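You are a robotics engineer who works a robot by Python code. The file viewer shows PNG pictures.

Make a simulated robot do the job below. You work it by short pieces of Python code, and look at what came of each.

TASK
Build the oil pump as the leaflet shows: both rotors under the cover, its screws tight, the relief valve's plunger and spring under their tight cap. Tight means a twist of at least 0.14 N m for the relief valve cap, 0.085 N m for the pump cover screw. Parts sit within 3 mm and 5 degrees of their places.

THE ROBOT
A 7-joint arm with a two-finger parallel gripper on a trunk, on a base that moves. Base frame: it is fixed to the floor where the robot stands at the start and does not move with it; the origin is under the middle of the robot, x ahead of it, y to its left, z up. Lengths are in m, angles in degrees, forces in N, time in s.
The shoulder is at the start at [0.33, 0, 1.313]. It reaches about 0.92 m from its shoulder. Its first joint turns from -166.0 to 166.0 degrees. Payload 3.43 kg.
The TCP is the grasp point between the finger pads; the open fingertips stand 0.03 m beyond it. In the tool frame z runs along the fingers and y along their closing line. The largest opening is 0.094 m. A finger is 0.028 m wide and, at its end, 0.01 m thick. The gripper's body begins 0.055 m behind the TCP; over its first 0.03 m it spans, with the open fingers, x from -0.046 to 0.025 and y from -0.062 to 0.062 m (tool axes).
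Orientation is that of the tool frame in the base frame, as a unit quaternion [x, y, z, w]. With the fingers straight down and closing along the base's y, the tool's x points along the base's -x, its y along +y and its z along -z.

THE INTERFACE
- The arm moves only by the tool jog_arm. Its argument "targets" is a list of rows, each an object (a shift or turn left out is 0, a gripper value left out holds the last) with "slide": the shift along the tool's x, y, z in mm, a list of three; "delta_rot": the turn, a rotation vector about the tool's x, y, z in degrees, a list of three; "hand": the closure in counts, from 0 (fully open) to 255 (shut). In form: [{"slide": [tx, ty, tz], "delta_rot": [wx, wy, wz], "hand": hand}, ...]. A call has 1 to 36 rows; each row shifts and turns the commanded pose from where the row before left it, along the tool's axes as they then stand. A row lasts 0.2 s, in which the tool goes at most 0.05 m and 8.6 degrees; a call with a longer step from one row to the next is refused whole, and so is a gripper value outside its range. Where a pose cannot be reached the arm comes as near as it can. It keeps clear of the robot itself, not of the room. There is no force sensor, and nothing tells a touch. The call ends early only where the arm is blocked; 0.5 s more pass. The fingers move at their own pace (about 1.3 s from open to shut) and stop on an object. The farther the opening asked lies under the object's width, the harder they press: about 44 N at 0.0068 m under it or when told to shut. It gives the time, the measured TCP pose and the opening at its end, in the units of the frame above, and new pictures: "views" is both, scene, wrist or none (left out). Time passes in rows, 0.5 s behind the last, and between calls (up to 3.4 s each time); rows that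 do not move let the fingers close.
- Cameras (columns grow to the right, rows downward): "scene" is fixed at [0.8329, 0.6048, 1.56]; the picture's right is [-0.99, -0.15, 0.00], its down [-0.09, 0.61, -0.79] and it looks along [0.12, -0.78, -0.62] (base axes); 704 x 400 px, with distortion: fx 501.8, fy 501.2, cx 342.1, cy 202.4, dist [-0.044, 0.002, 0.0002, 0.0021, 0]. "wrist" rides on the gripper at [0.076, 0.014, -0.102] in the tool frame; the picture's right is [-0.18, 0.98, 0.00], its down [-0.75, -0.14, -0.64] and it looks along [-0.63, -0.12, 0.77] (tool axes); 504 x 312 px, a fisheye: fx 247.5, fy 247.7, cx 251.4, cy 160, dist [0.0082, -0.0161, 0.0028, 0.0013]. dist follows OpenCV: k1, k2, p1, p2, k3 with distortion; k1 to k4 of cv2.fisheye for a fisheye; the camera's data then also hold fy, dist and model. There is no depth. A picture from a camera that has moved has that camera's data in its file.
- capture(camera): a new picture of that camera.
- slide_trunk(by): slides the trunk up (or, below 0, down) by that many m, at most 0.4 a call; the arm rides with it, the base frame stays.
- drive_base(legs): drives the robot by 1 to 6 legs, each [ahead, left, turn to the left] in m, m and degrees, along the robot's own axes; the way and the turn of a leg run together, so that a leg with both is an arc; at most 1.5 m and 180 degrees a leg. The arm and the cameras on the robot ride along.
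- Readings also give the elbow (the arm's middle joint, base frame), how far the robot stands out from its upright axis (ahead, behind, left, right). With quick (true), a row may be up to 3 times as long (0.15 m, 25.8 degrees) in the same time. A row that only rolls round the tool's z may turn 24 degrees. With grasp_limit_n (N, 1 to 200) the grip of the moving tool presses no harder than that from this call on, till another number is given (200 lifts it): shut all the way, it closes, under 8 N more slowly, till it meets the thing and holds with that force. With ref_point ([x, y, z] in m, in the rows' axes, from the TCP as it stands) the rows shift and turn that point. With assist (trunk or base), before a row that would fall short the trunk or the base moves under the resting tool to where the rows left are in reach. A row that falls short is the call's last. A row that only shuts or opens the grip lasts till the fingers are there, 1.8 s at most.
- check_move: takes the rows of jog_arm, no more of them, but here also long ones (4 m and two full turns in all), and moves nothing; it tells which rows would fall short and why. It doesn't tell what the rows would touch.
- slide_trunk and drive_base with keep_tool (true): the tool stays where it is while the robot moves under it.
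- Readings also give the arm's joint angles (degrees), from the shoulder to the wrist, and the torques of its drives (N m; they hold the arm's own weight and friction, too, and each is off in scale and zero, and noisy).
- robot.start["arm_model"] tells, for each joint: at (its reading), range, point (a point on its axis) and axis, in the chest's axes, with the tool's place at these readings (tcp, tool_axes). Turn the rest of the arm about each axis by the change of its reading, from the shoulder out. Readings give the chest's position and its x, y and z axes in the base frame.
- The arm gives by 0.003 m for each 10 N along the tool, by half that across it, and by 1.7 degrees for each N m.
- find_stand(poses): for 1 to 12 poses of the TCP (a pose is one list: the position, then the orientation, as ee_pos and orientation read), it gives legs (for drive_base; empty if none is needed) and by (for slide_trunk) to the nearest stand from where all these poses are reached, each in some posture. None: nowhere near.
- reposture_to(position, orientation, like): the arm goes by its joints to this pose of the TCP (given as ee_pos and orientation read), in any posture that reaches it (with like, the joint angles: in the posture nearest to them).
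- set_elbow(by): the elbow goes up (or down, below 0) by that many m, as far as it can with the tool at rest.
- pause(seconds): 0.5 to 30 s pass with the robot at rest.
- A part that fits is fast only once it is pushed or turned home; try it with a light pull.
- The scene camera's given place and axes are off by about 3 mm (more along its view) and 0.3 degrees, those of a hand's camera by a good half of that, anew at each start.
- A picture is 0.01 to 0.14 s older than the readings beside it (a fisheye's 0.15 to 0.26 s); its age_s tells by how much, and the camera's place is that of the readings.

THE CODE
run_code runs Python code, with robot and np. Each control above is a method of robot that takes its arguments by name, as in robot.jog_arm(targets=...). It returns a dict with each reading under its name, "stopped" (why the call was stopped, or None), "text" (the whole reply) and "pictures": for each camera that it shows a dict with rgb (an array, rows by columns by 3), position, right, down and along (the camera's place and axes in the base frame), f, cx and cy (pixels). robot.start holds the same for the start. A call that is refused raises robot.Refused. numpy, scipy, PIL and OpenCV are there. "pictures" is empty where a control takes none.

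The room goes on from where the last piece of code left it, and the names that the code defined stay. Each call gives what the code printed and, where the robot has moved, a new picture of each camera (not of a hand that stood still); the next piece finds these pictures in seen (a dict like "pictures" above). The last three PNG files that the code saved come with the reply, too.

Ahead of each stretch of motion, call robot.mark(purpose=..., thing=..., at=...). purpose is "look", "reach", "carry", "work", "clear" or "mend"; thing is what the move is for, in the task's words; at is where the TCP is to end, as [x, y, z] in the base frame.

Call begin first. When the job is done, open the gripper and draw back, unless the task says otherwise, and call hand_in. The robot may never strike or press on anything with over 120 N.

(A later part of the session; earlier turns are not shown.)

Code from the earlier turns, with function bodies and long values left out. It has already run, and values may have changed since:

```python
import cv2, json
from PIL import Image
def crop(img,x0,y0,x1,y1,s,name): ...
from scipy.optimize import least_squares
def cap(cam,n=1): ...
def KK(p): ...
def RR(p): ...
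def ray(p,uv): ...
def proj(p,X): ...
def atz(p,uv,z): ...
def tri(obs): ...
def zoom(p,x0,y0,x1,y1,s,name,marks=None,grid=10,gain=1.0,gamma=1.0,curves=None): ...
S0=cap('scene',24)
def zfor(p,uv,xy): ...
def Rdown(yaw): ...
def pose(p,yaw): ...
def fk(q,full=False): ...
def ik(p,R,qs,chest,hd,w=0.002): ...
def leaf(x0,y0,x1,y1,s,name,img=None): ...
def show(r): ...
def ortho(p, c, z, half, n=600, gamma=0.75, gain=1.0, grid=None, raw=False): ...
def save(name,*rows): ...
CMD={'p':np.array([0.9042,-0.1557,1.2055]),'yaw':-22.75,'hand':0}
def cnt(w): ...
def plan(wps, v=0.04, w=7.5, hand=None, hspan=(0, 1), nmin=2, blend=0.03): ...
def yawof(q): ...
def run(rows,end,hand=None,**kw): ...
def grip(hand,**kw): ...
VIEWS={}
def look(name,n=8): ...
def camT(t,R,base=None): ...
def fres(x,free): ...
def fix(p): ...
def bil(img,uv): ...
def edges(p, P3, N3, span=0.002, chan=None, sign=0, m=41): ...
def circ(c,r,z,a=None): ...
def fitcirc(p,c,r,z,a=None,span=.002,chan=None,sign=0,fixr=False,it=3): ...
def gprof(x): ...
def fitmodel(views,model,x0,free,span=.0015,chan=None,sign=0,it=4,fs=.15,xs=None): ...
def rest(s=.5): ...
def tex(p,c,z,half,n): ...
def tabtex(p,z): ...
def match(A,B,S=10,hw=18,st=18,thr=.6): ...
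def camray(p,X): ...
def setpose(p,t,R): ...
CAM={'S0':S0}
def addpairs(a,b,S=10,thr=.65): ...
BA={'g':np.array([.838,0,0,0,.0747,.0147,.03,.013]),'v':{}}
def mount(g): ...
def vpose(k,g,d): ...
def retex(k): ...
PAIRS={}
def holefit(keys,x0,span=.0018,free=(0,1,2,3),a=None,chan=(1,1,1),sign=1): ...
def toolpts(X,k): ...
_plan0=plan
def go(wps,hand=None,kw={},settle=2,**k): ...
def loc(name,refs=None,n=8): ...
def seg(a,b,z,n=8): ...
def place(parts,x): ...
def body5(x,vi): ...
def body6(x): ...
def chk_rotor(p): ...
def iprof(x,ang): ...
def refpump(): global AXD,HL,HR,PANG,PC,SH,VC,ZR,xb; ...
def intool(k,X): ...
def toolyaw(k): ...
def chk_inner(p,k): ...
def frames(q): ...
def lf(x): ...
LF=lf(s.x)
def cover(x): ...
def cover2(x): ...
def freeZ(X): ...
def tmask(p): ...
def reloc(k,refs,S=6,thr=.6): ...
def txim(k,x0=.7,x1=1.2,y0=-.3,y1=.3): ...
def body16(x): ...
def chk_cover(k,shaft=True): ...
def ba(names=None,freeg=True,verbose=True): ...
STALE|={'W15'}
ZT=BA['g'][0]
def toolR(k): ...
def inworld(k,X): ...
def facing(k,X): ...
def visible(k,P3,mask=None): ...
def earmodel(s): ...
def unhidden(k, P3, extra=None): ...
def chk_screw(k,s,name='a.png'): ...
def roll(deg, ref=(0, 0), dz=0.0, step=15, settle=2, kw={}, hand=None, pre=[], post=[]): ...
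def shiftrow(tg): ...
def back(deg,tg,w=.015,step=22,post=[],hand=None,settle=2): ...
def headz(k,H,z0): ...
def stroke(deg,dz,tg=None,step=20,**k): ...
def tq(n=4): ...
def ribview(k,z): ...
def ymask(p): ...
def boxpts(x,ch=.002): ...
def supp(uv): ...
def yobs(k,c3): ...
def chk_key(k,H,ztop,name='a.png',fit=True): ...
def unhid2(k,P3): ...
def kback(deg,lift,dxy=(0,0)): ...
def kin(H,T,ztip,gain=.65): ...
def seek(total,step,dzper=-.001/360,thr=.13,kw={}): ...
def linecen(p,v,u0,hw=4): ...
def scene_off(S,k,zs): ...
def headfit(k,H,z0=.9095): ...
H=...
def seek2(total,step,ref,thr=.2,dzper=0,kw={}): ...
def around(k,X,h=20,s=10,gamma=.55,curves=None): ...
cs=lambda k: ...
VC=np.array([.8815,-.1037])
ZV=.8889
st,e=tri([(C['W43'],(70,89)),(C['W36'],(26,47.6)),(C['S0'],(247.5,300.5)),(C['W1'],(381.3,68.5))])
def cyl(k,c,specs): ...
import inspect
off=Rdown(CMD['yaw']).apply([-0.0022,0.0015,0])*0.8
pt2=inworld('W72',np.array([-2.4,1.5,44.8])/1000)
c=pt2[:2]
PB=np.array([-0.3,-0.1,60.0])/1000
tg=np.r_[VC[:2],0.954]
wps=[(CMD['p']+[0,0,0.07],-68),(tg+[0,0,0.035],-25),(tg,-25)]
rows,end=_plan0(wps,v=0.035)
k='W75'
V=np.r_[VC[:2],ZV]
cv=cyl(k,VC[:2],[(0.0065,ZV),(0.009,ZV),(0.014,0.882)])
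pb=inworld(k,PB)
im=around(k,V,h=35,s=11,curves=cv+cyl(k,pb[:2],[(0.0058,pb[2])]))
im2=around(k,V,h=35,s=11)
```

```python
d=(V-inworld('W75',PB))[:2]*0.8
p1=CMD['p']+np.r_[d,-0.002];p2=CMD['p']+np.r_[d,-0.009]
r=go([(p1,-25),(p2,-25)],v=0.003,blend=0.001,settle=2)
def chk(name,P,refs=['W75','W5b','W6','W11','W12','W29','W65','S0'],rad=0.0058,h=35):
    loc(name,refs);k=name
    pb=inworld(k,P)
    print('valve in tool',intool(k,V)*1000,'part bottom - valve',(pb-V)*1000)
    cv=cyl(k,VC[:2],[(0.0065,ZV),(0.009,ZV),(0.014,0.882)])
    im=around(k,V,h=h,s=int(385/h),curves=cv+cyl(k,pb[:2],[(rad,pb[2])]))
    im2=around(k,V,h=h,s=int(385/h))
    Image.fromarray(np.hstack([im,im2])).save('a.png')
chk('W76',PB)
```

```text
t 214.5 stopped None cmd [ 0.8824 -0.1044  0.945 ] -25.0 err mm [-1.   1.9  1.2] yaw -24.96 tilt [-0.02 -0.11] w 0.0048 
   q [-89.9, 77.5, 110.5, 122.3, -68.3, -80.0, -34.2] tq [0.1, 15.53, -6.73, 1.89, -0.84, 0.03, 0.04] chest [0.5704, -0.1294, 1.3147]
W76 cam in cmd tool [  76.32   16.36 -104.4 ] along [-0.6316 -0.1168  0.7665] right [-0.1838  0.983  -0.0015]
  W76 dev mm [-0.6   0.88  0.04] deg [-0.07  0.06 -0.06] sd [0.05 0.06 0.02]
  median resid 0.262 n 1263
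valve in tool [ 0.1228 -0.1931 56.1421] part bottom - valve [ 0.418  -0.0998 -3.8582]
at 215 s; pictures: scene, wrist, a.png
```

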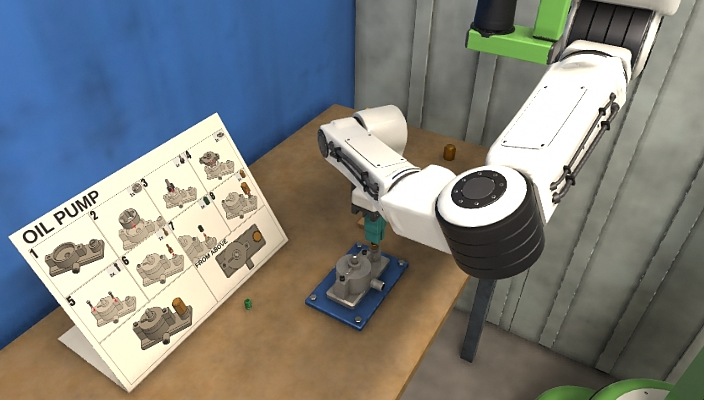

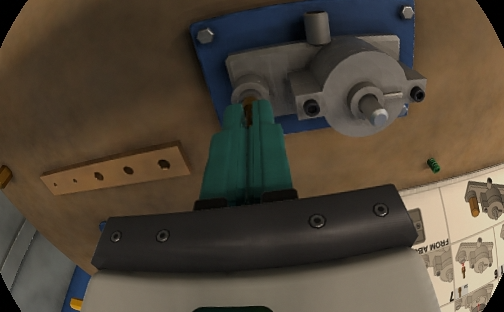

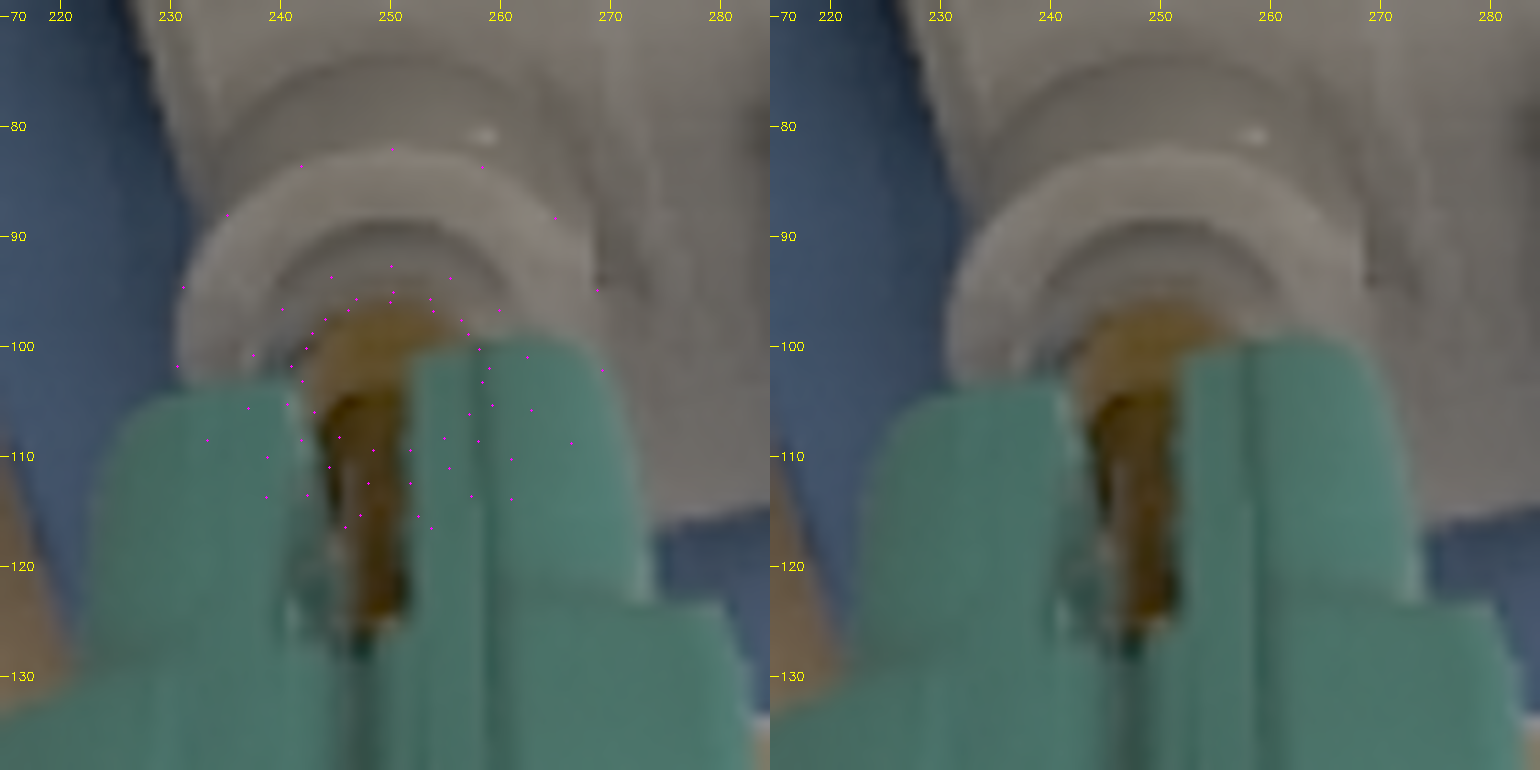

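```python
r=go([(CMD['p']+[-0.0003,0,-0.018],-25)],v=0.004,settle=2)
chk('W77',PB)
```

```text
t 216.4 stopped None cmd [ 0.8821 -0.1044  0.927 ] -25.0 err mm [-0.5  0.9  7.7] yaw -24.96 tilt [ 0.09 -0.14] w 0.0048 
   q [-89.5, 77.3, 112.0, 121.4, -67.3, -78.6, -34.4] tq [0.43, 13.07, -2.82, -0.05, 0.07, 0.2, 0.04] chest [0.5701, -0.1284, 1.3137]
W77 cam in cmd tool [  77.57   14.79 -109.9 ] along [-0.6316 -0.1182  0.7662] right [-0.1831  0.9831  0.0008]
  W77 dev mm [-0.26 -0.54  4.04] deg [-0.2   0.14  0.08] sd [0.41 0.5  0.66]
  median resid 0.433 n 27
valve in tool [ 0.7514  1.1635 42.1407] part bottom - valve [  0.3781  -1.6498 -17.8547]
at 216 s; pictures: scene, wrist, a.png
```

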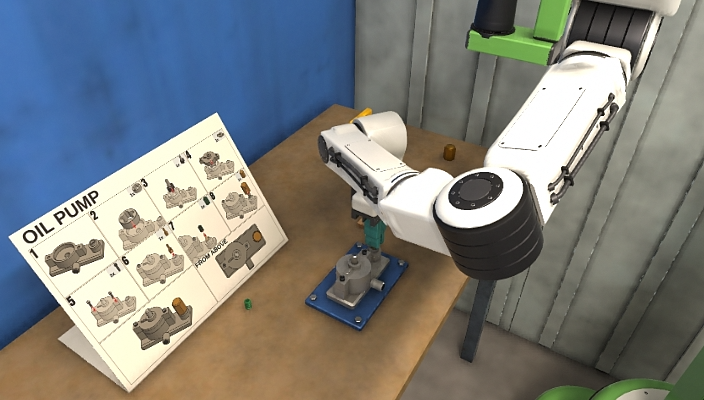

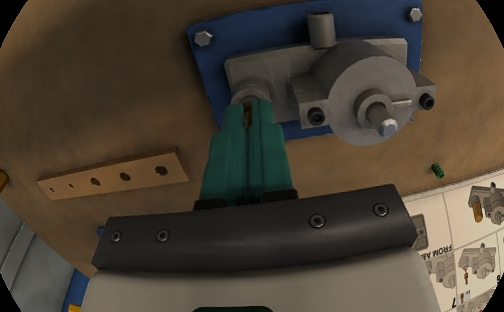

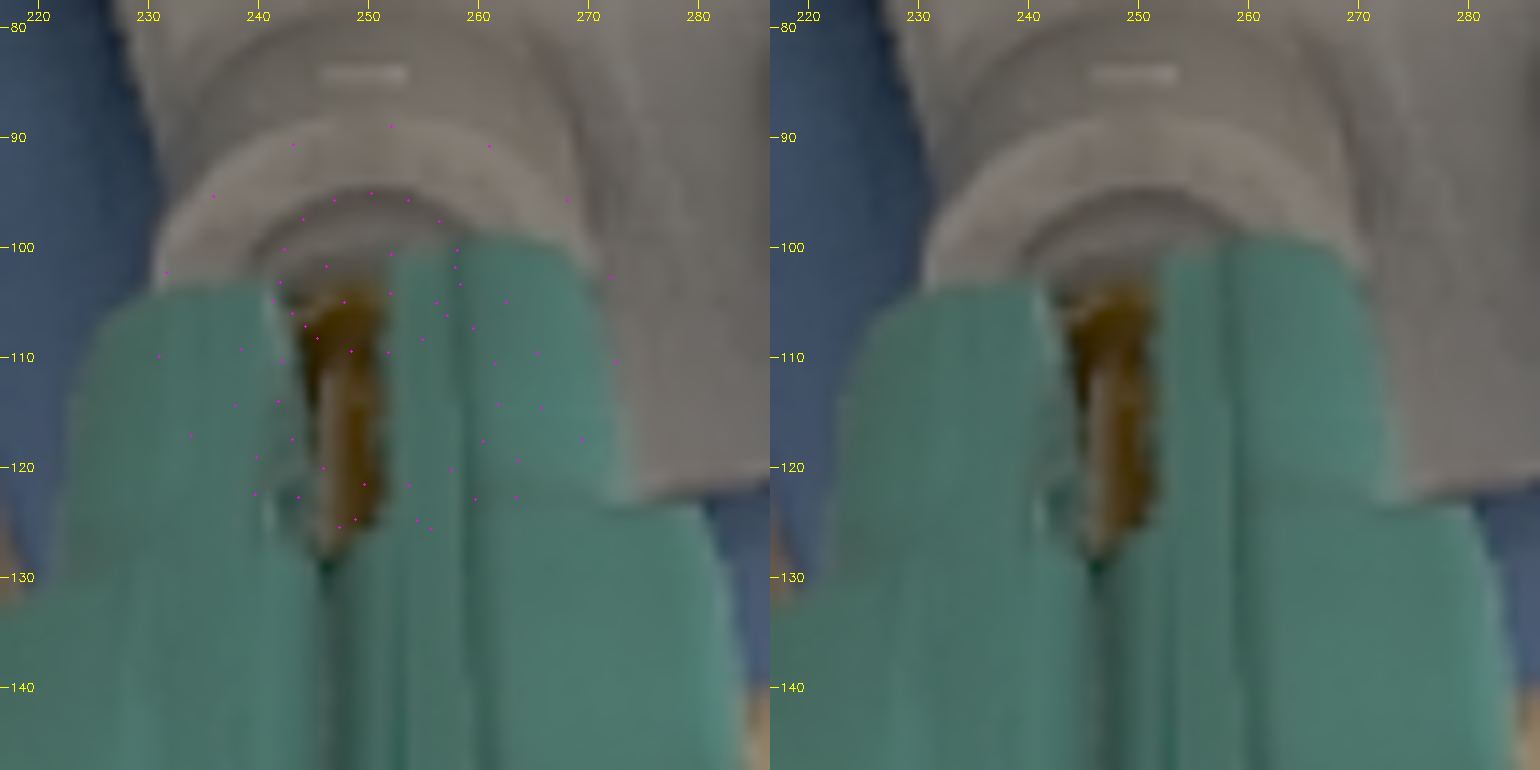

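```python
import os
def reloc(name,refs,d0):
    for kk in [kk for kk in PAIRS if name in kk]: del PAIRS[kk]
    BA['v'][name]=np.r_[d0,0,0,0];CAM[name]=setpose(CAM[name],*vpose(name,BA['g'],BA['v'][name]));retex(name)
    ns={k:addpairs(k,name,4) for k in refs}
    STALE.add(name) if isinstance(STALE,set) else STALE.append(name)
    ba([name],freeg=False)
RF=['W76','W75','W5b','W6','W11','W12','W29','W65','S0']
reloc('W77',RF,np.array([-.3,0,6.0])/1000)
k='W77';pb=inworld(k,PB)
print('valve in tool',intool(k,V)*1000,'part bottom - valve',(pb-V)*1000)
print(type(leaf),type(LF))
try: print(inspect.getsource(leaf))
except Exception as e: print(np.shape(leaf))
print(LF if not hasattr(LF,'shape') else LF.shape)
```

```text
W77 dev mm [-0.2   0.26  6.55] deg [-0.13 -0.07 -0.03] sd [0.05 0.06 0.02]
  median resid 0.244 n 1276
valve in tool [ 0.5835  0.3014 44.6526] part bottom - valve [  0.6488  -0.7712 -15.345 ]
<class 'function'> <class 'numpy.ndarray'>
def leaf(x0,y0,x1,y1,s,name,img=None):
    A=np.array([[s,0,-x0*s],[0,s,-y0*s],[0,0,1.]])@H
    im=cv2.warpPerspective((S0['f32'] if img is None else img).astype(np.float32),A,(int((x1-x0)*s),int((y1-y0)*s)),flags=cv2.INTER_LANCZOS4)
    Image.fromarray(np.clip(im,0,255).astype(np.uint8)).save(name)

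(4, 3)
at 216 s; pictures: none, as the robot has not moved
```

```python
print(H, LF)
im=zoom(S0,120,170,290,320,8,'b.png',grid=0)
ks=[k for k in CAM if k!='S0']
print([(k,np.round(VIEWS[k]['cmd']['p'],3).tolist(),round(VIEWS[k]['cmd']['yaw'])) for k in ks if k in VIEWS][:50])
```

```text
[0.9283 0.0034] [[ 1.375   0.172   1.0966]
 [ 1.2066 -0.2163  1.0966]
 [ 1.0684 -0.1564  0.8353]
 [ 1.2367  0.232   0.8353]]
[('W0', [0.646, 0.106, 1.206], 0), ('W1', [0.904, -0.156, 1.206], -23), ('W2', [1.044, -0.276, 0.945], 5), ('W3', [1.046, -0.275, 0.883], 5), ('W4', [1.044, -0.275, 0.887], 5), ('W5', [0.933, -0.055, 0.995], -26), ('W5b', [0.933, -0.055, 0.995], -26), ('W6', [0.91, -0.032, 0.943], -26), ('W7', [0.912, -0.033, 0.94], -26), ('W8', [0.912, -0.033, 0.926], -26), ('W9', [0.902, -0.234, 0.945], -3), ('W10', [0.903, -0.235, 0.916], -3), ('W11', [0.912, -0.035, 0.971], -23), ('W12', [0.914, -0.035, 0.961], -23), ('W13', [0.913, -0.036, 0.943], -23), ('W14', [1.14, -0.355, 0.92], 44), ('W15', [1.144, -0.354, 0.874], 44), ('W16', [0.914, -0.033, 0.964], 66), ('W17', [0.914, -0.028, 0.962], 67), ('W18', [0.915, -0.029, 0.939], 66), ('W19', [0.914, -0.029, 0.924], 66), ('W20', [0.842, -0.374, 0.92], 30), ('W21', [0.844, -0.371, 0.894], 30), ('W22', [0.843, -0.371, 0.894], 30), ('W23', [0.899, -0.067, 0.971], 110), ('W24', [0.897, -0.065, 0.964], 110), ('W25', [0.897, -0.066, 0.956], 110), ('W26', [0.897, -0.066, 0.943], 110), ('W27', [0.897, -0.066, 0.941], 110), ('W28', [0.897, -0.066, 0.939], 110), ('W29', [0.9, -0.07, 0.939], -25), ('W30', [0.896, -0.066, 0.939], -210), ('W31', [0.897, -0.068, 0.94], 110), ('W32', [0.897, -0.068, 0.939], -215), ('W33', [0.897, -0.068, 0.94], 110), ('W34', [0.897, -0.068, 0.94], -215), ('W35', [0.897, -0.068, 0.94], 110), ('W36', [0.897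, -0.068, 0.941], -215), ('W37', [0.897, -0.068, 0.941], 110), ('W38', [0.898, -0.068, 0.94], -80), ('W39', [0.821, -0.418, 0.905], 15), ('W40', [0.821, -0.418, 0.895], 15), ('W41', [0.928, 0.004, 0.968], 115), ('W42', [0.928, 0.004, 0.957], 115), ('W43', [0.928, 0.004, 0.94], 115), ('W44', [0.928, 0.004, 0.94], -203), ('W45', [0.928, 0.004, 0.953], -200), ('W46', [0.952, -0.44, 1.028], -111), ('W47', [0.952, -0.441, 0.95], -113), ('W48', [0.952, -0.441, 0.95], -113)]
at 216 s; pictures: b.png
```

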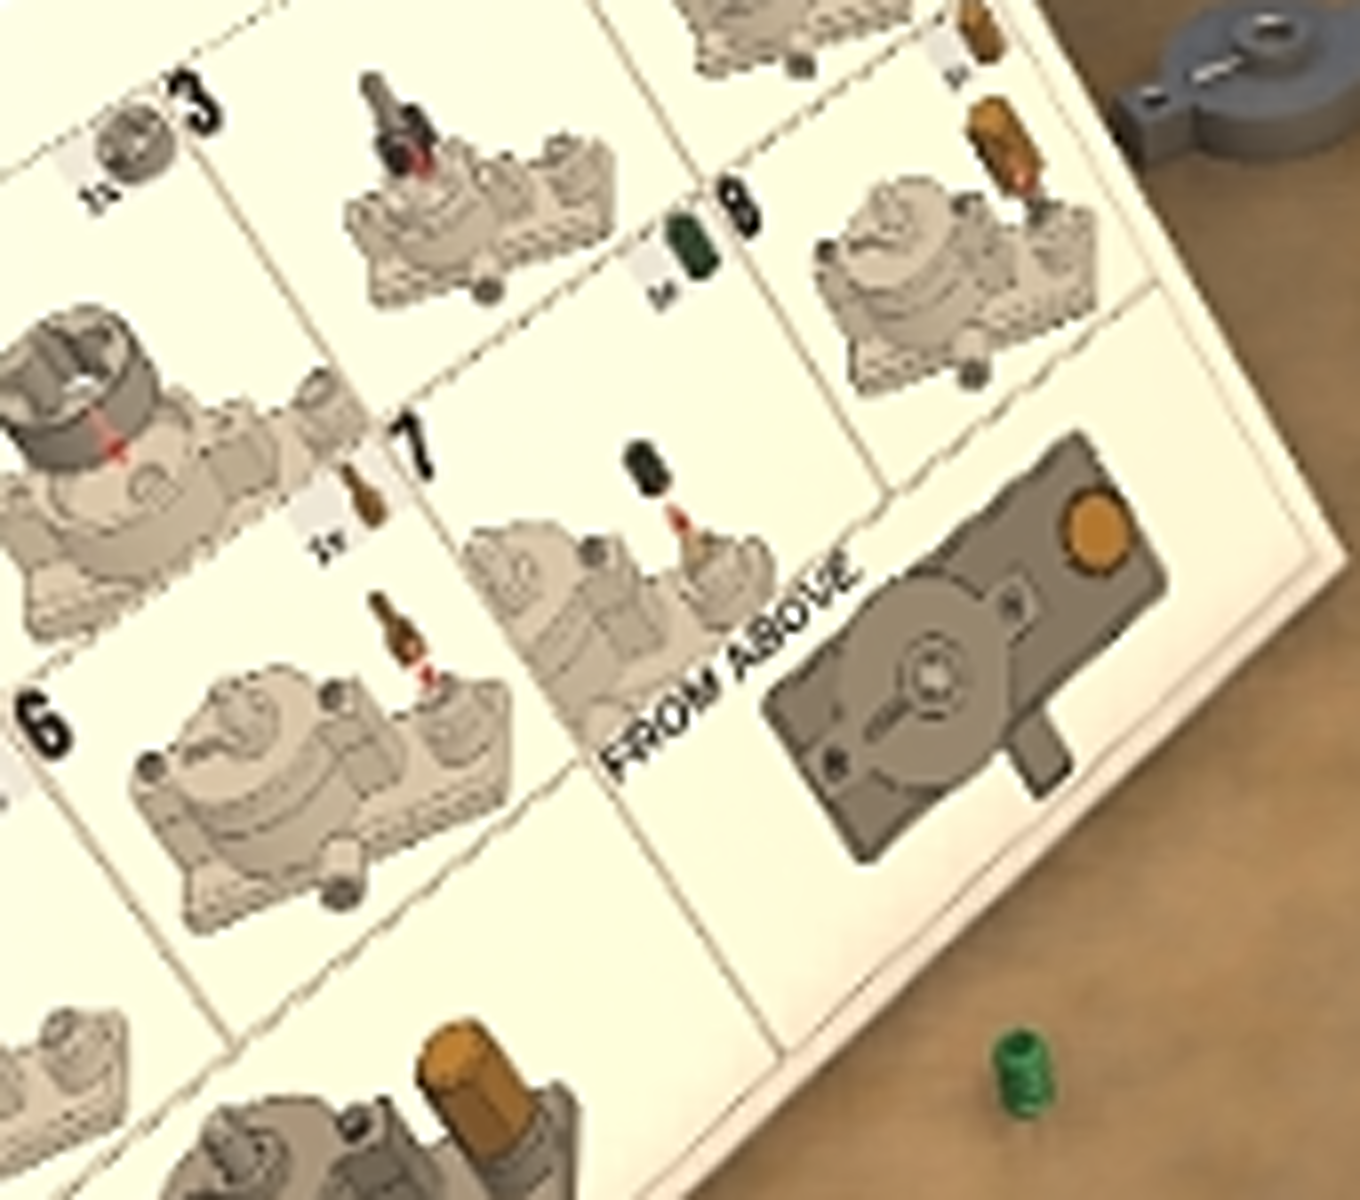

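```python
def lfview(k,u0,u1,v0,v1,s=5000):
    # u along top edge LF0->LF1 (m), v down
    eu=(LF[1]-LF[0]);Lu=np.linalg.norm(eu);eu/=Lu;ev=LF[3]-LF[0];Lv=np.linalg.norm(ev);ev/=Lv
    us=np.arange(u0,u1,1/s);vs=np.arange(v0,v1,1/s);U,Vv=np.meshgrid(us,vs)
    X=LF[0]+U.ravel()[:,None]*eu+Vv.ravel()[:,None]*ev
    uv=proj(CAM[k],X).astype(np.float32)
    im=cv2.remap(CAM[k]['f32'].astype(np.float32),uv[:,0].reshape(U.shape),uv[:,1].reshape(U.shape),cv2.INTER_LANCZOS4)
    im=np.clip(im/np.percentile(im,90)*240,0,255).astype(np.uint8);im=np.ascontiguousarray(im)
    cv2.putText(im,k,(5,20),0,.7,(255,0,0),2)
    return im
print(np.linalg.norm(LF[1]-LF[0]),np.linalg.norm(LF[3]-LF[0]))
ims=[lfview(k,0.11,0.42,0.12,0.21,4500) for k in ['S0','W0','W1','W14']]
Image.fromarray(np.vstack(ims)).save('b.png')
```

```text
0.4232883556180361 0.30169772297792924
at 216 s; pictures: b.png
```

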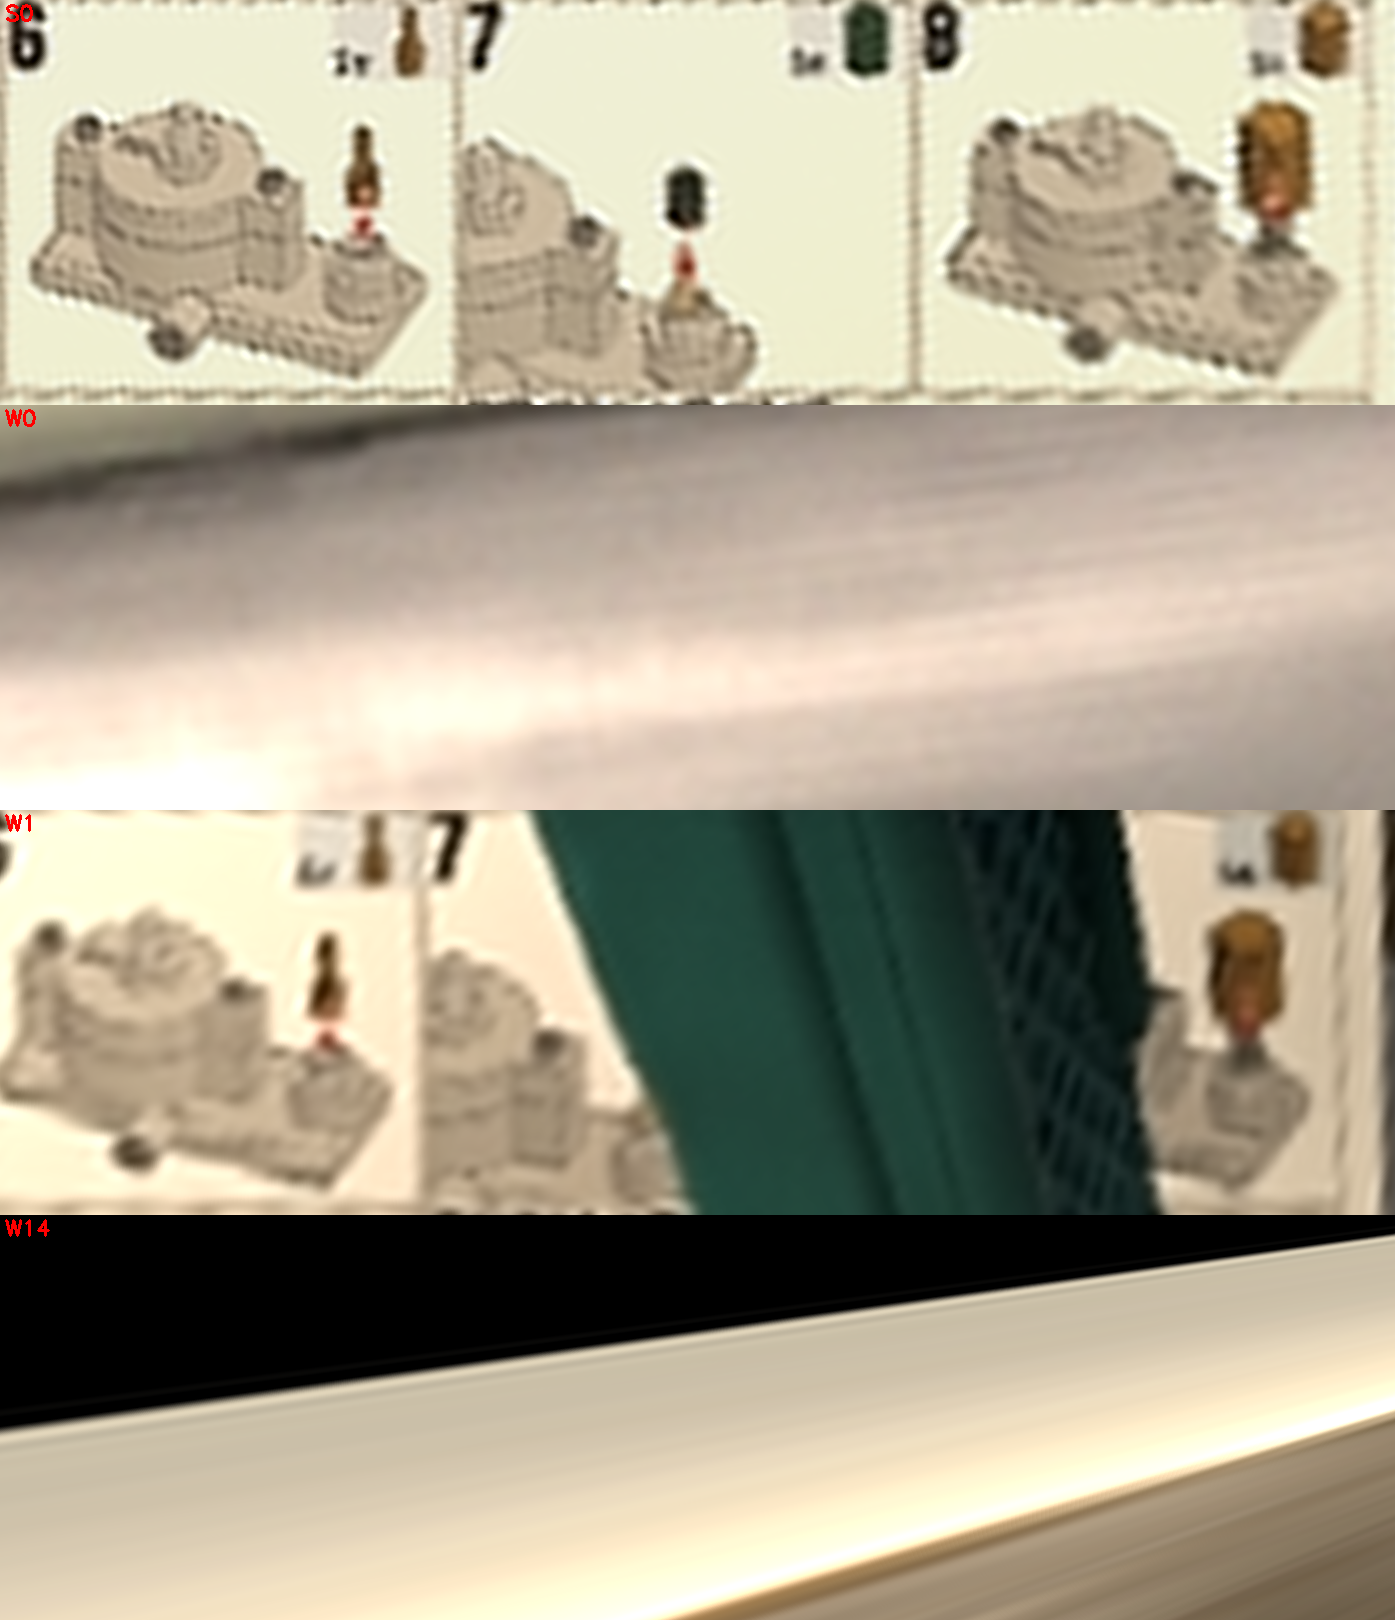

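```python
tg=CMD['p']+[0,0,0.0055]
robot.mark(purpose='clear',thing='relief valve plunger',at=[float(x) for x in tg])
rows=[dict(shiftrow(tg)),{'hand':cnt(0.022)},{}]
r=run(rows,np.r_[tg,-25],cnt(0.022),grasp_limit_n=200)
loc('W78',['W77']+RF);k='W78'
print('valve in tool',intool(k,V)*1000)
cv=cyl(k,VC[:2],[(0.0065,ZV),(0.009,ZV),(0.014,0.882),(0.003,ZV-0.01535+0.035)])
im=around(k,V+[0,0,.005],h=35,s=11,curves=cv);im2=around(k,V+[0,0,.005],h=35,s=11)
Image.fromarray(np.hstack([im,im2])).save('a.png')
```

```text
t 217.7 stopped None cmd [ 0.8821 -0.1044  0.9325] -25.0 err mm [-2.   0.8  2.2] yaw -24.96 tilt [ 0.09 -0.14] w 0.0219 
   q [-89.6, 77.3, 112.0, 121.6, -67.2, -78.6, -34.4] tq [0.03, 15.9, -6.8, 2.26, -0.88, 0.01, 0.09] chest [0.5704, -0.1285, 1.3136]
W78 cam in cmd tool [  77.66   13.09 -104.4 ] along [-0.6315 -0.1174  0.7665] right [-0.185   0.9828 -0.0018]
  W78 dev mm [-0.81  0.17  0.68] deg [-0.14 -0.08 -0.02] sd [0.04 0.05 0.02]
  median resid 0.227 n 1385
valve in tool [ 0.0814  0.6489 44.2806]
at 218 s; pictures: scene, wrist, a.png
```

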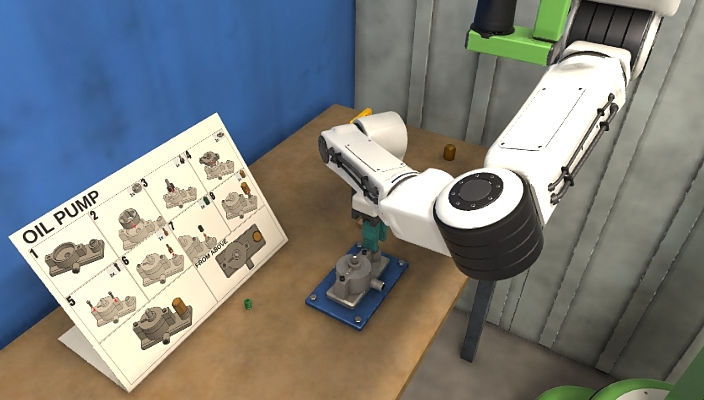

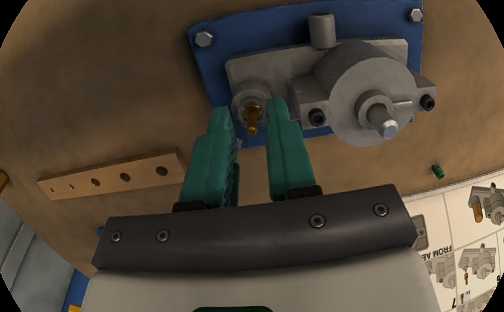

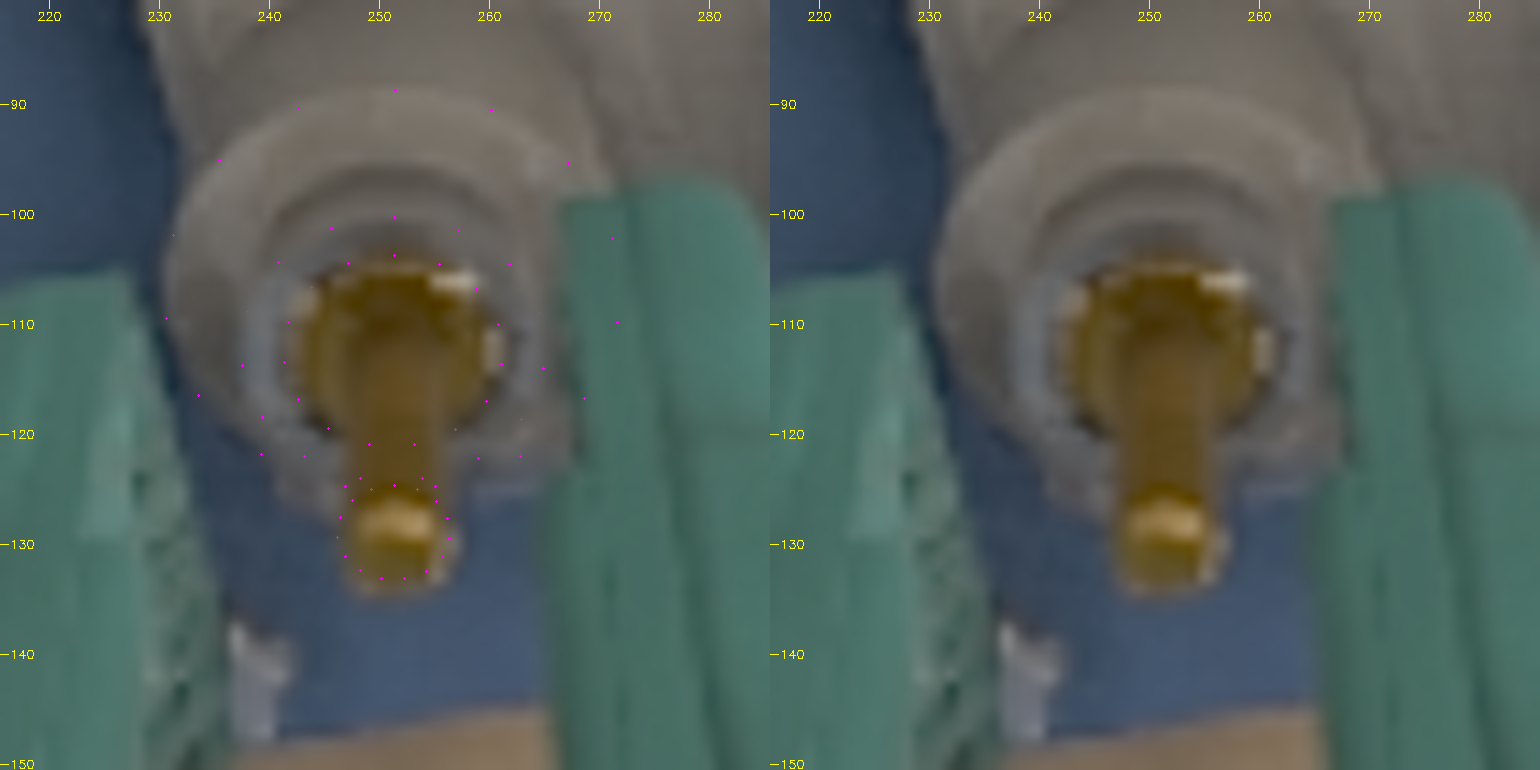

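```python
ks=['W23','W24','W26','W31','W41','W43','W18','W6']
ims=[]
for k in ks:
    cvs=[proj(CAM[k],circ(VC[:2],0.0065,ZV-dd)[0][::4]) for dd in (0.015,)]
    a=around(k,V,h=18,s=10,gamma=.6);b=around(k,V,h=18,s=10,gamma=.6,curves=cvs)
    def st_(a):
        g=a.astype(float);lo,hi=np.percentile(g[60:300,60:300],[1,99]);return np.clip((g-lo)/(hi-lo)*255,0,255).astype(np.uint8)
    ims.append(np.vstack([st_(a),st_(b)]))
Image.fromarray(np.vstack([np.hstack(ims[:4]),np.hstack(ims[4:])])).save('b.png')
```

```text
at 218 s; pictures: b.png
```

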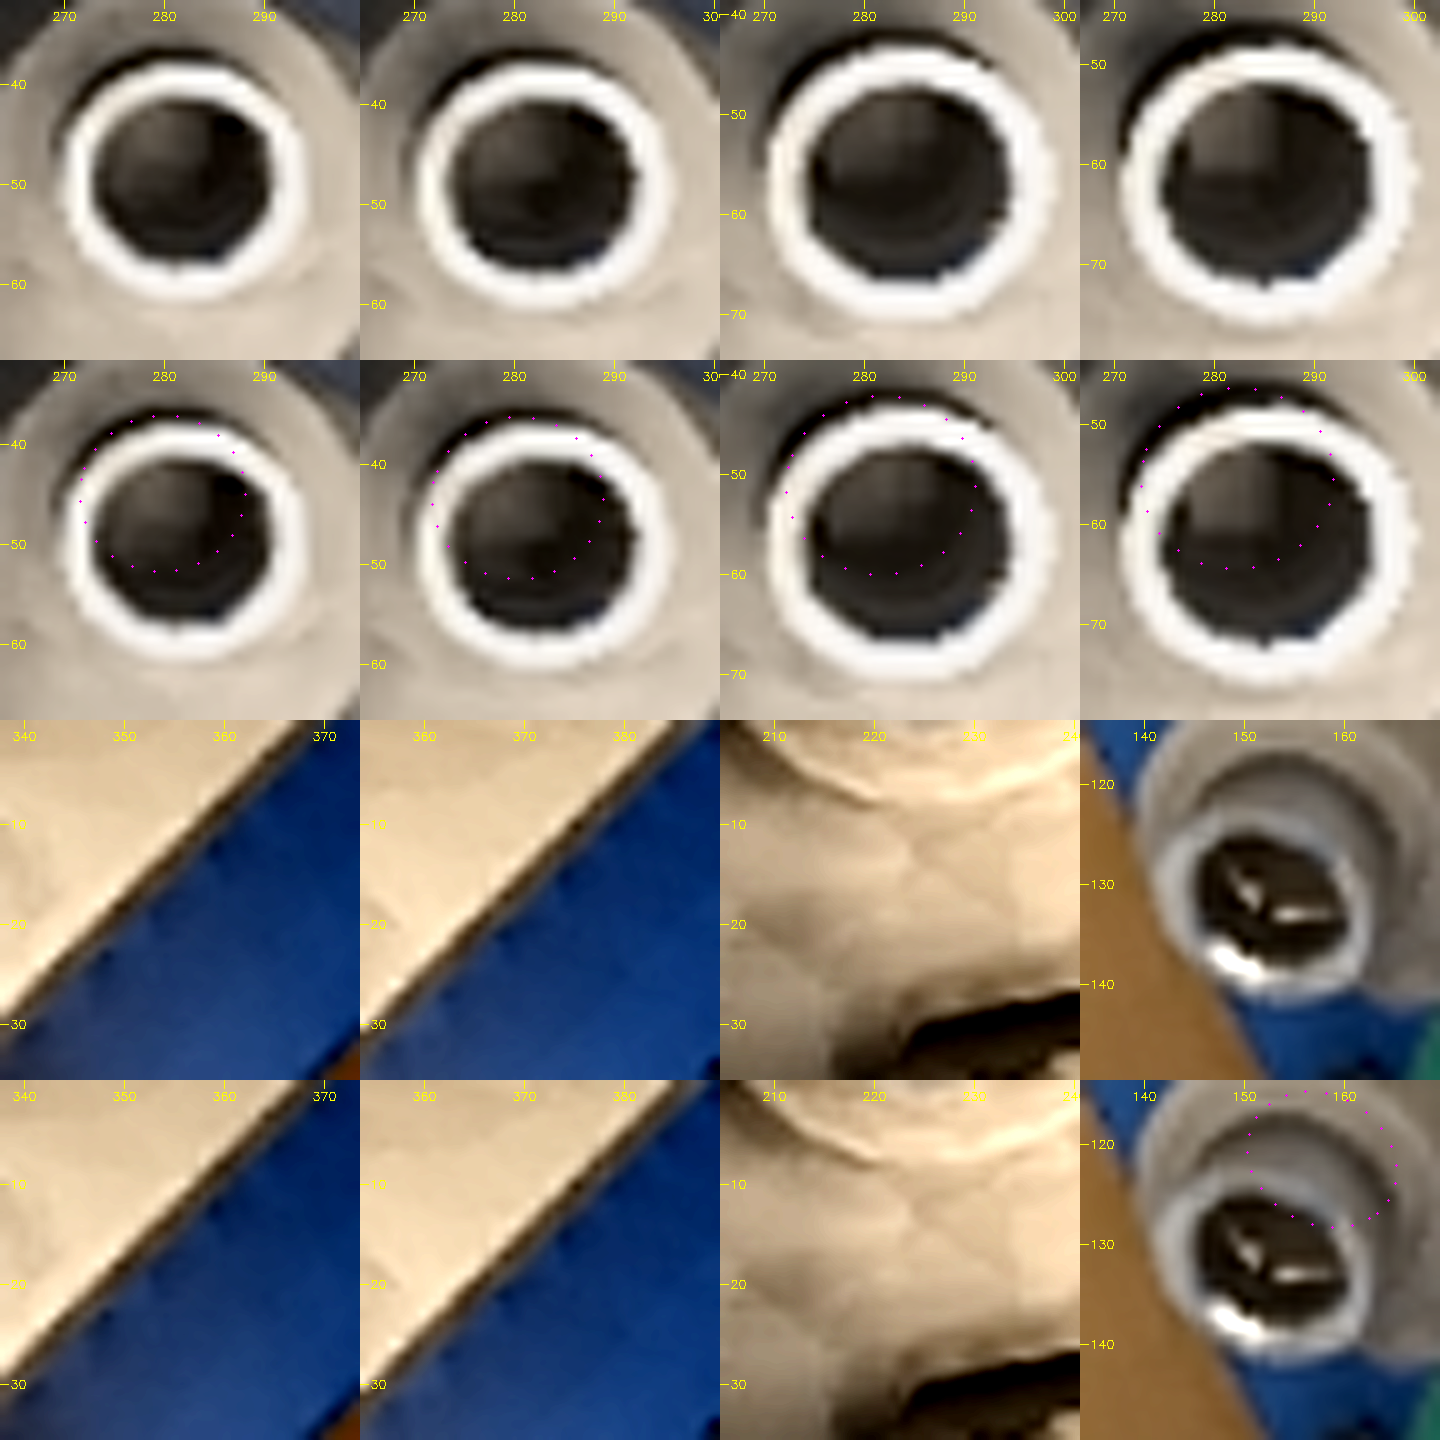

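```python
info=[]
for k in CAM:
    if k not in VIEWS or k in('W75','W76','W77','W78'): continue
    uv=proj(CAM[k],V);d=CAM[k]['position']-V
    if 8<uv[0]<496 and 8<uv[1]<304: info.append((k,np.round(uv).astype(int).tolist(),round(np.degrees(np.arctan2(np.hypot(d[0],d[1]),d[2]))),round(np.degrees(np.arctan2(d[1],d[0]))),round(np.linalg.norm(d)*1000)))
for i in info:
    if i[2]<27: print(i)
def stack(ks,z=ZV,half=0.010,n=400):
    g=np.mean([ortho(CAM[k],VC[:2],z,half,n,raw=True).mean(2) for k in ks],0)
    yy,xx=np.mgrid[:n,:n];rr=np.hypot(xx-n/2,yy-n/2)/n*2*half
    lo,hi=np.percentile(g[rr<0.0052],[0.5,99.5])
    im=np.clip((g-lo)/(hi-lo)*230+10,0,255).astype(np.uint8);im=cv2.cvtColor(im,cv2.COLOR_GRAY2RGB)
    C=CAM[ks[0]]['position'];im2=im.copy()
    for dd,col in((0.007,(0,255,0)),(0.015,(255,0,255)),(0.024,(255,255,0))):
        P=circ(VC[:2],0.0065,ZV-dd)[0][::2];t=(z-C[2])/(P[:,2]-C[2]);Q=C+(P-C)*t[:,None]
        for q in Q: cv2.circle(im2,(int((q[0]-VC[0]+half)/2/half*n),int((VC[1]+half-q[1])/2/half*n)),1,col,-1)
    cv2.putText(im,ks[0],(5,20),0,.7,(255,0,0),2)
    return np.vstack([im,im2])
Image.fromarray(np.hstack([stack(['W23','W24']),stack(['W26','W27','W28']),stack(['W31','W33','W35','W37']),stack(['W1'])])).save('b.png')
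```

```text
('W5', [172, 58], 24, 95, 222)
('W5b', [169, 66], 25, 96, 224)
('W23', [282, 50], 16, -54, 187)
('W24', [283, 48], 16, -53, 179)
('W25', [282, 53], 17, -55, 172)
('W26', [284, 57], 18, -55, 160)
('W27', [285, 58], 18, -54, 157)
('W28', [285, 58], 18, -54, 157)
('W31', [285, 62], 19, -55, 157)
('W33', [287, 62], 19, -55, 156)
('W35', [285, 62], 19, -55, 155)
('W37', [283, 61], 19, -57, 158)
('W65', [212, 79], 23, 121, 249)
('W66', [211, 79], 23, 121, 244)
('W67', [214, 87], 24, 112, 246)
('W68', [218, 93], 26, 104, 248)
at 218 s; pictures: b.png
```

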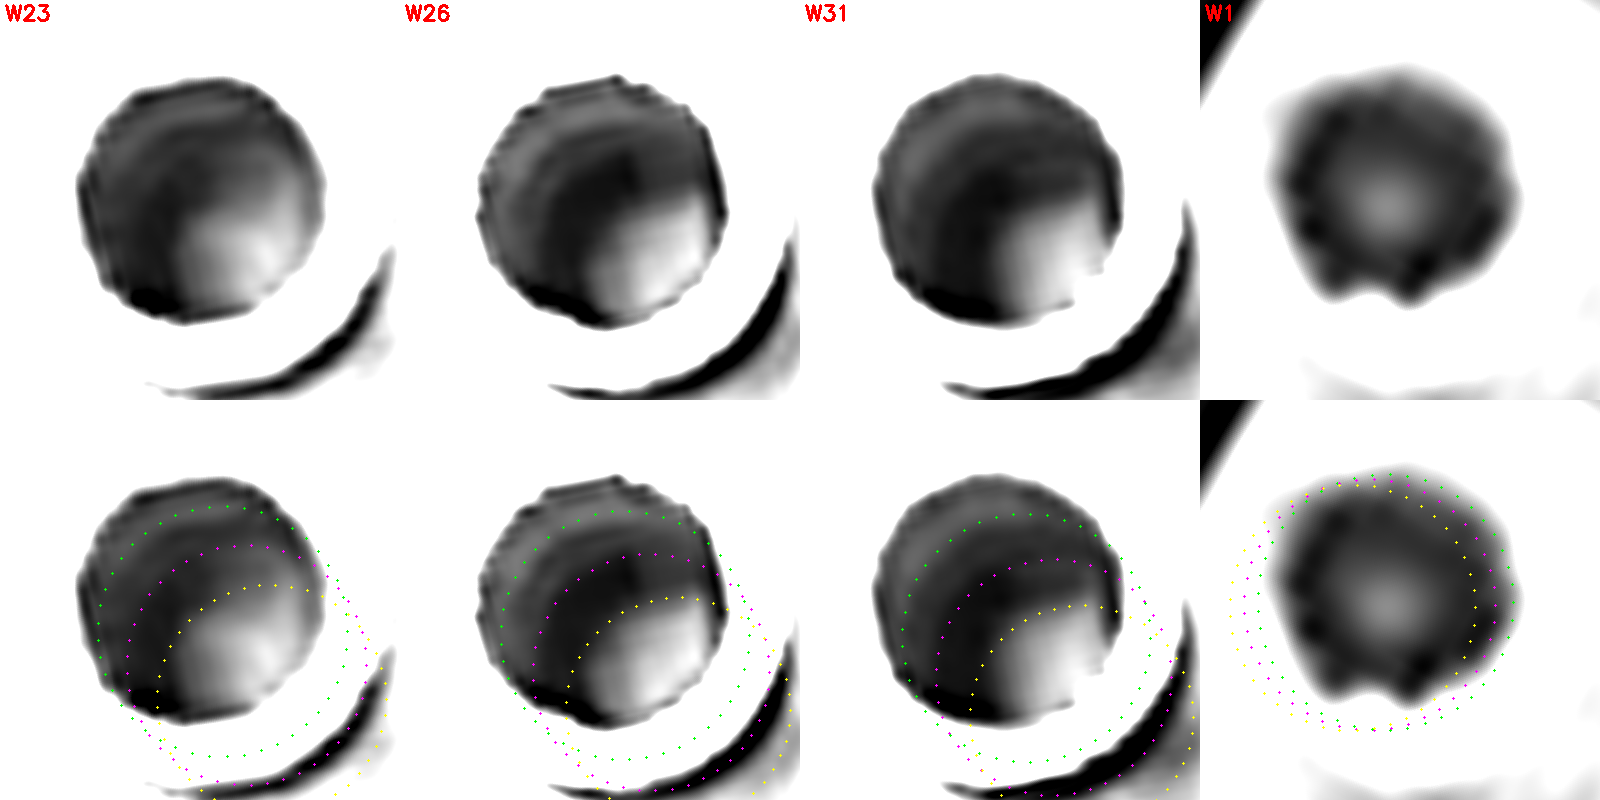

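```python
print(st)
tg=np.r_[st[:2],0.893]
robot.mark(purpose='reach',thing='relief valve spring',at=[float(tg[0]),float(tg[1]),0.877])
wps=[(CMD['p']+[0,0,0.048],-25),(np.r_[st[:2]-[0.01,0.005],0.955],-25),(tg,-25)]
rows,end=_plan0(wps,v=0.035,hand=cnt(0.026),hspan=(0.3,1))
cm=robot.check_move(targets=rows);print(len(rows),cm['text'][:300])
if 'every row is in reach' in cm['text']:
    r=run(rows+[{},{},{}],end,cnt(0.026))
    loc('W79',['W41','W43','W11','W1','S0','W78','W75','W76','W12','W6']);k='W79'
    S_=np.r_[st[:2],0.8545];print(intool(k,S_)*1000)
    cv=cyl(k,st[:2],[(0.0054,0.8545),(0.0054,ZT)])
    im=around(k,S_-[0,0,.008],h=30,s=13,curves=cv);im2=around(k,S_-[0,0,.008],h=30,s=13)
    Image.fromarray(np.hstack([im,im2])).save('a.png')
```

```text
[1.0965 0.0357 0.8545]
12 every row is in reach
t 220.8 stopped None cmd [1.0965 0.0357 0.893 ] -25.0 err mm [-0.1  0.6 -0.7] yaw -25.07 tilt [ 0.22 -0.05] w 0.0256 
   q [-78.4, 73.8, 102.3, 67.0, -79.3, -72.5, 10.3] tq [0.06, 23.32, -7.64, 1.06, -0.83, 0.05, 0.0] chest [0.5705, -0.1288, 1.3131]
W79 cam in cmd tool [  76.94   16.21 -103.  ] along [-0.6339 -0.117   0.7644] right [-0.1841  0.9829 -0.0022]
  W79 dev mm [-0.44  0.   -0.67] deg [-0.13 -0.06 -0.02] sd [0.1  0.07 0.04]
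  median resid 0.283 n 595
[-0.3263  0.2477 37.8314]
at 221 s; pictures: scene, wrist, a.png
```

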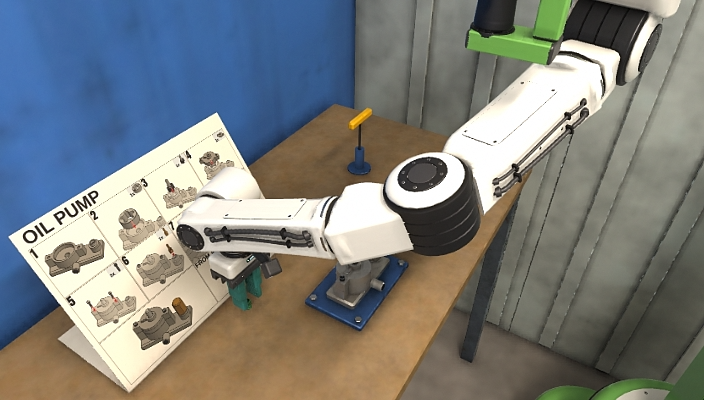

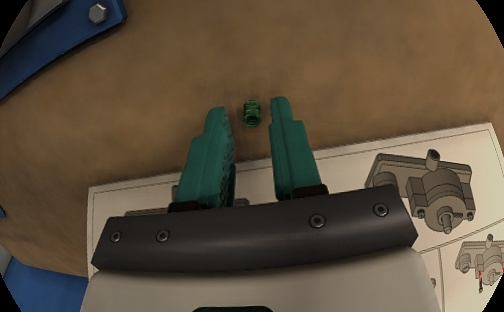

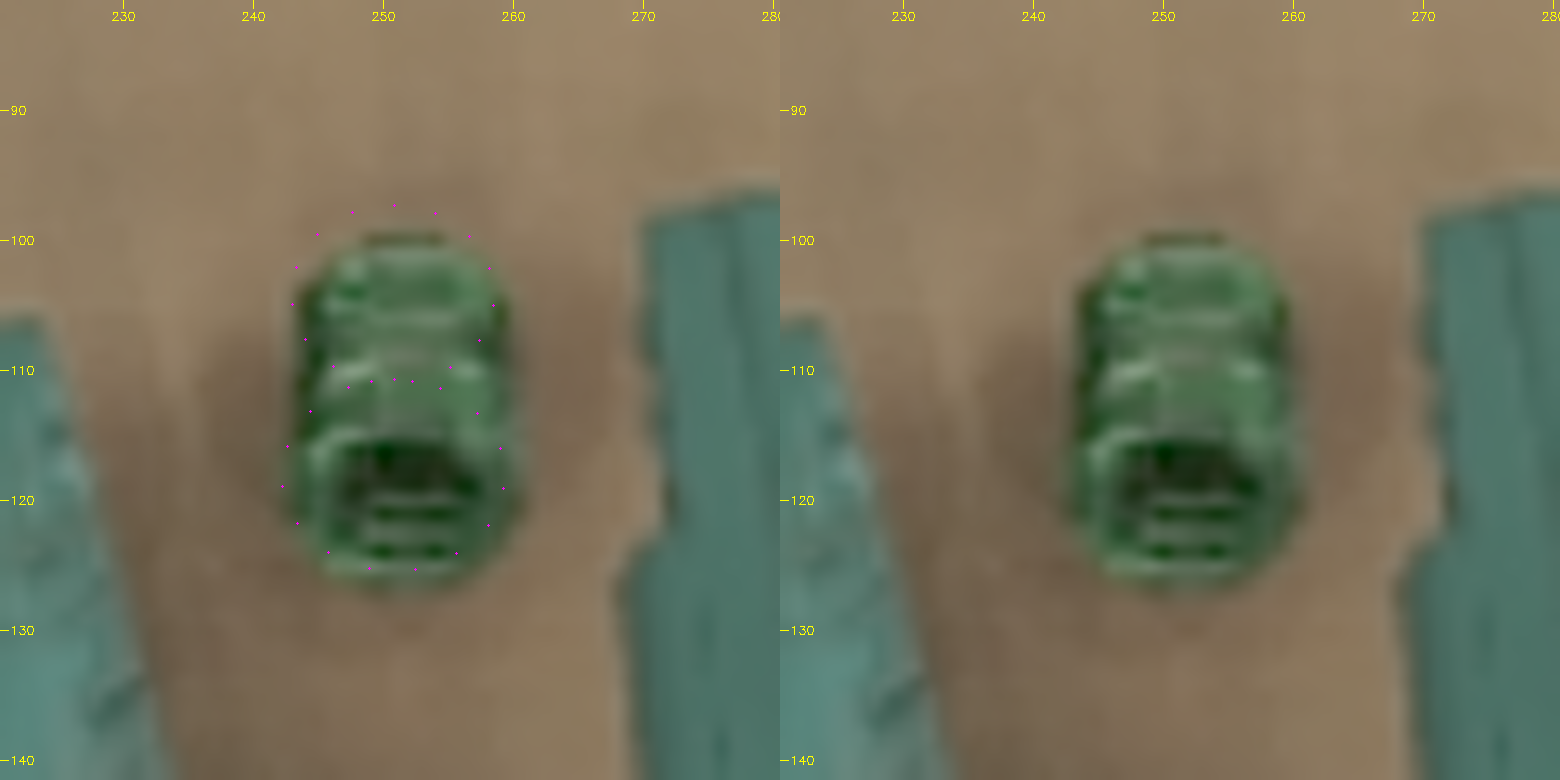

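```python
k='W79'
def fitsil(k,c0,top,r0,obs):
    # obs: near-edge v of the foot, far-edge v of the top, u left, u right at the top
    def res(x):
        a=proj(CAM[k],circ(x[:2],x[3],ZT)[0]);b=proj(CAM[k],circ(x[:2],x[3],x[2])[0])
        return np.array([a[:,1].min(),b[:,1].max(),b[:,0].min(),b[:,0].max()])-obs
    return least_squares(res,np.r_[c0,top,r0],x_scale=.001).x
x=fitsil(k,st[:2],.8545,.0055,np.array([99.4,127.2,242.6,260.8]));print(np.round(x,5),'h',x[2]-ZT,intool(k,x[:3])*1000)
SP=x
cv=cyl(k,x[:2],[(x[3],x[2]),(x[3],ZT),(0.004,x[2])])
im=around(k,S_-[0,0,.008],h=30,s=13,curves=cv)
sc=setpose(cap('scene',8),CAM['S0']['position'],RR(CAM['S0']))
ims=[im]
for kk in ['S0','W78']:
    ims.append(cv2.resize(around(kk,x[:3]-[0,0,.008],h=13,s=30,curves=cyl(kk,x[:2],[(x[3],x[2]),(x[3],ZT)])),(780,780)))
Image.fromarray(np.hstack(ims)).save('a.png')
```

```text
[1.0985 0.035  0.8527 0.0058] h 0.017480287133923356 [-2.4626  0.4722 39.6095]
at 221 s; pictures: none, as the robot has not moved
```

View a.png

```text
The path a.png is not an absolute path, it should start with `/`. Maybe you meant /a.png?
```

```python
ims=[]
for kk in ['S0','W78','W43']:
    ims.append(cv2.resize(around(kk,x[:3]-[0,0,.008],h=13,s=20,curves=cyl(kk,x[:2],[(x[3],x[2]),(x[3],ZT)])),(520,520)))
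Image.fromarray(np.hstack(ims)).save('c.png')
print(os.getcwd())
```

```text
/workdir/runs/start0
at 221 s; pictures: c.png
```

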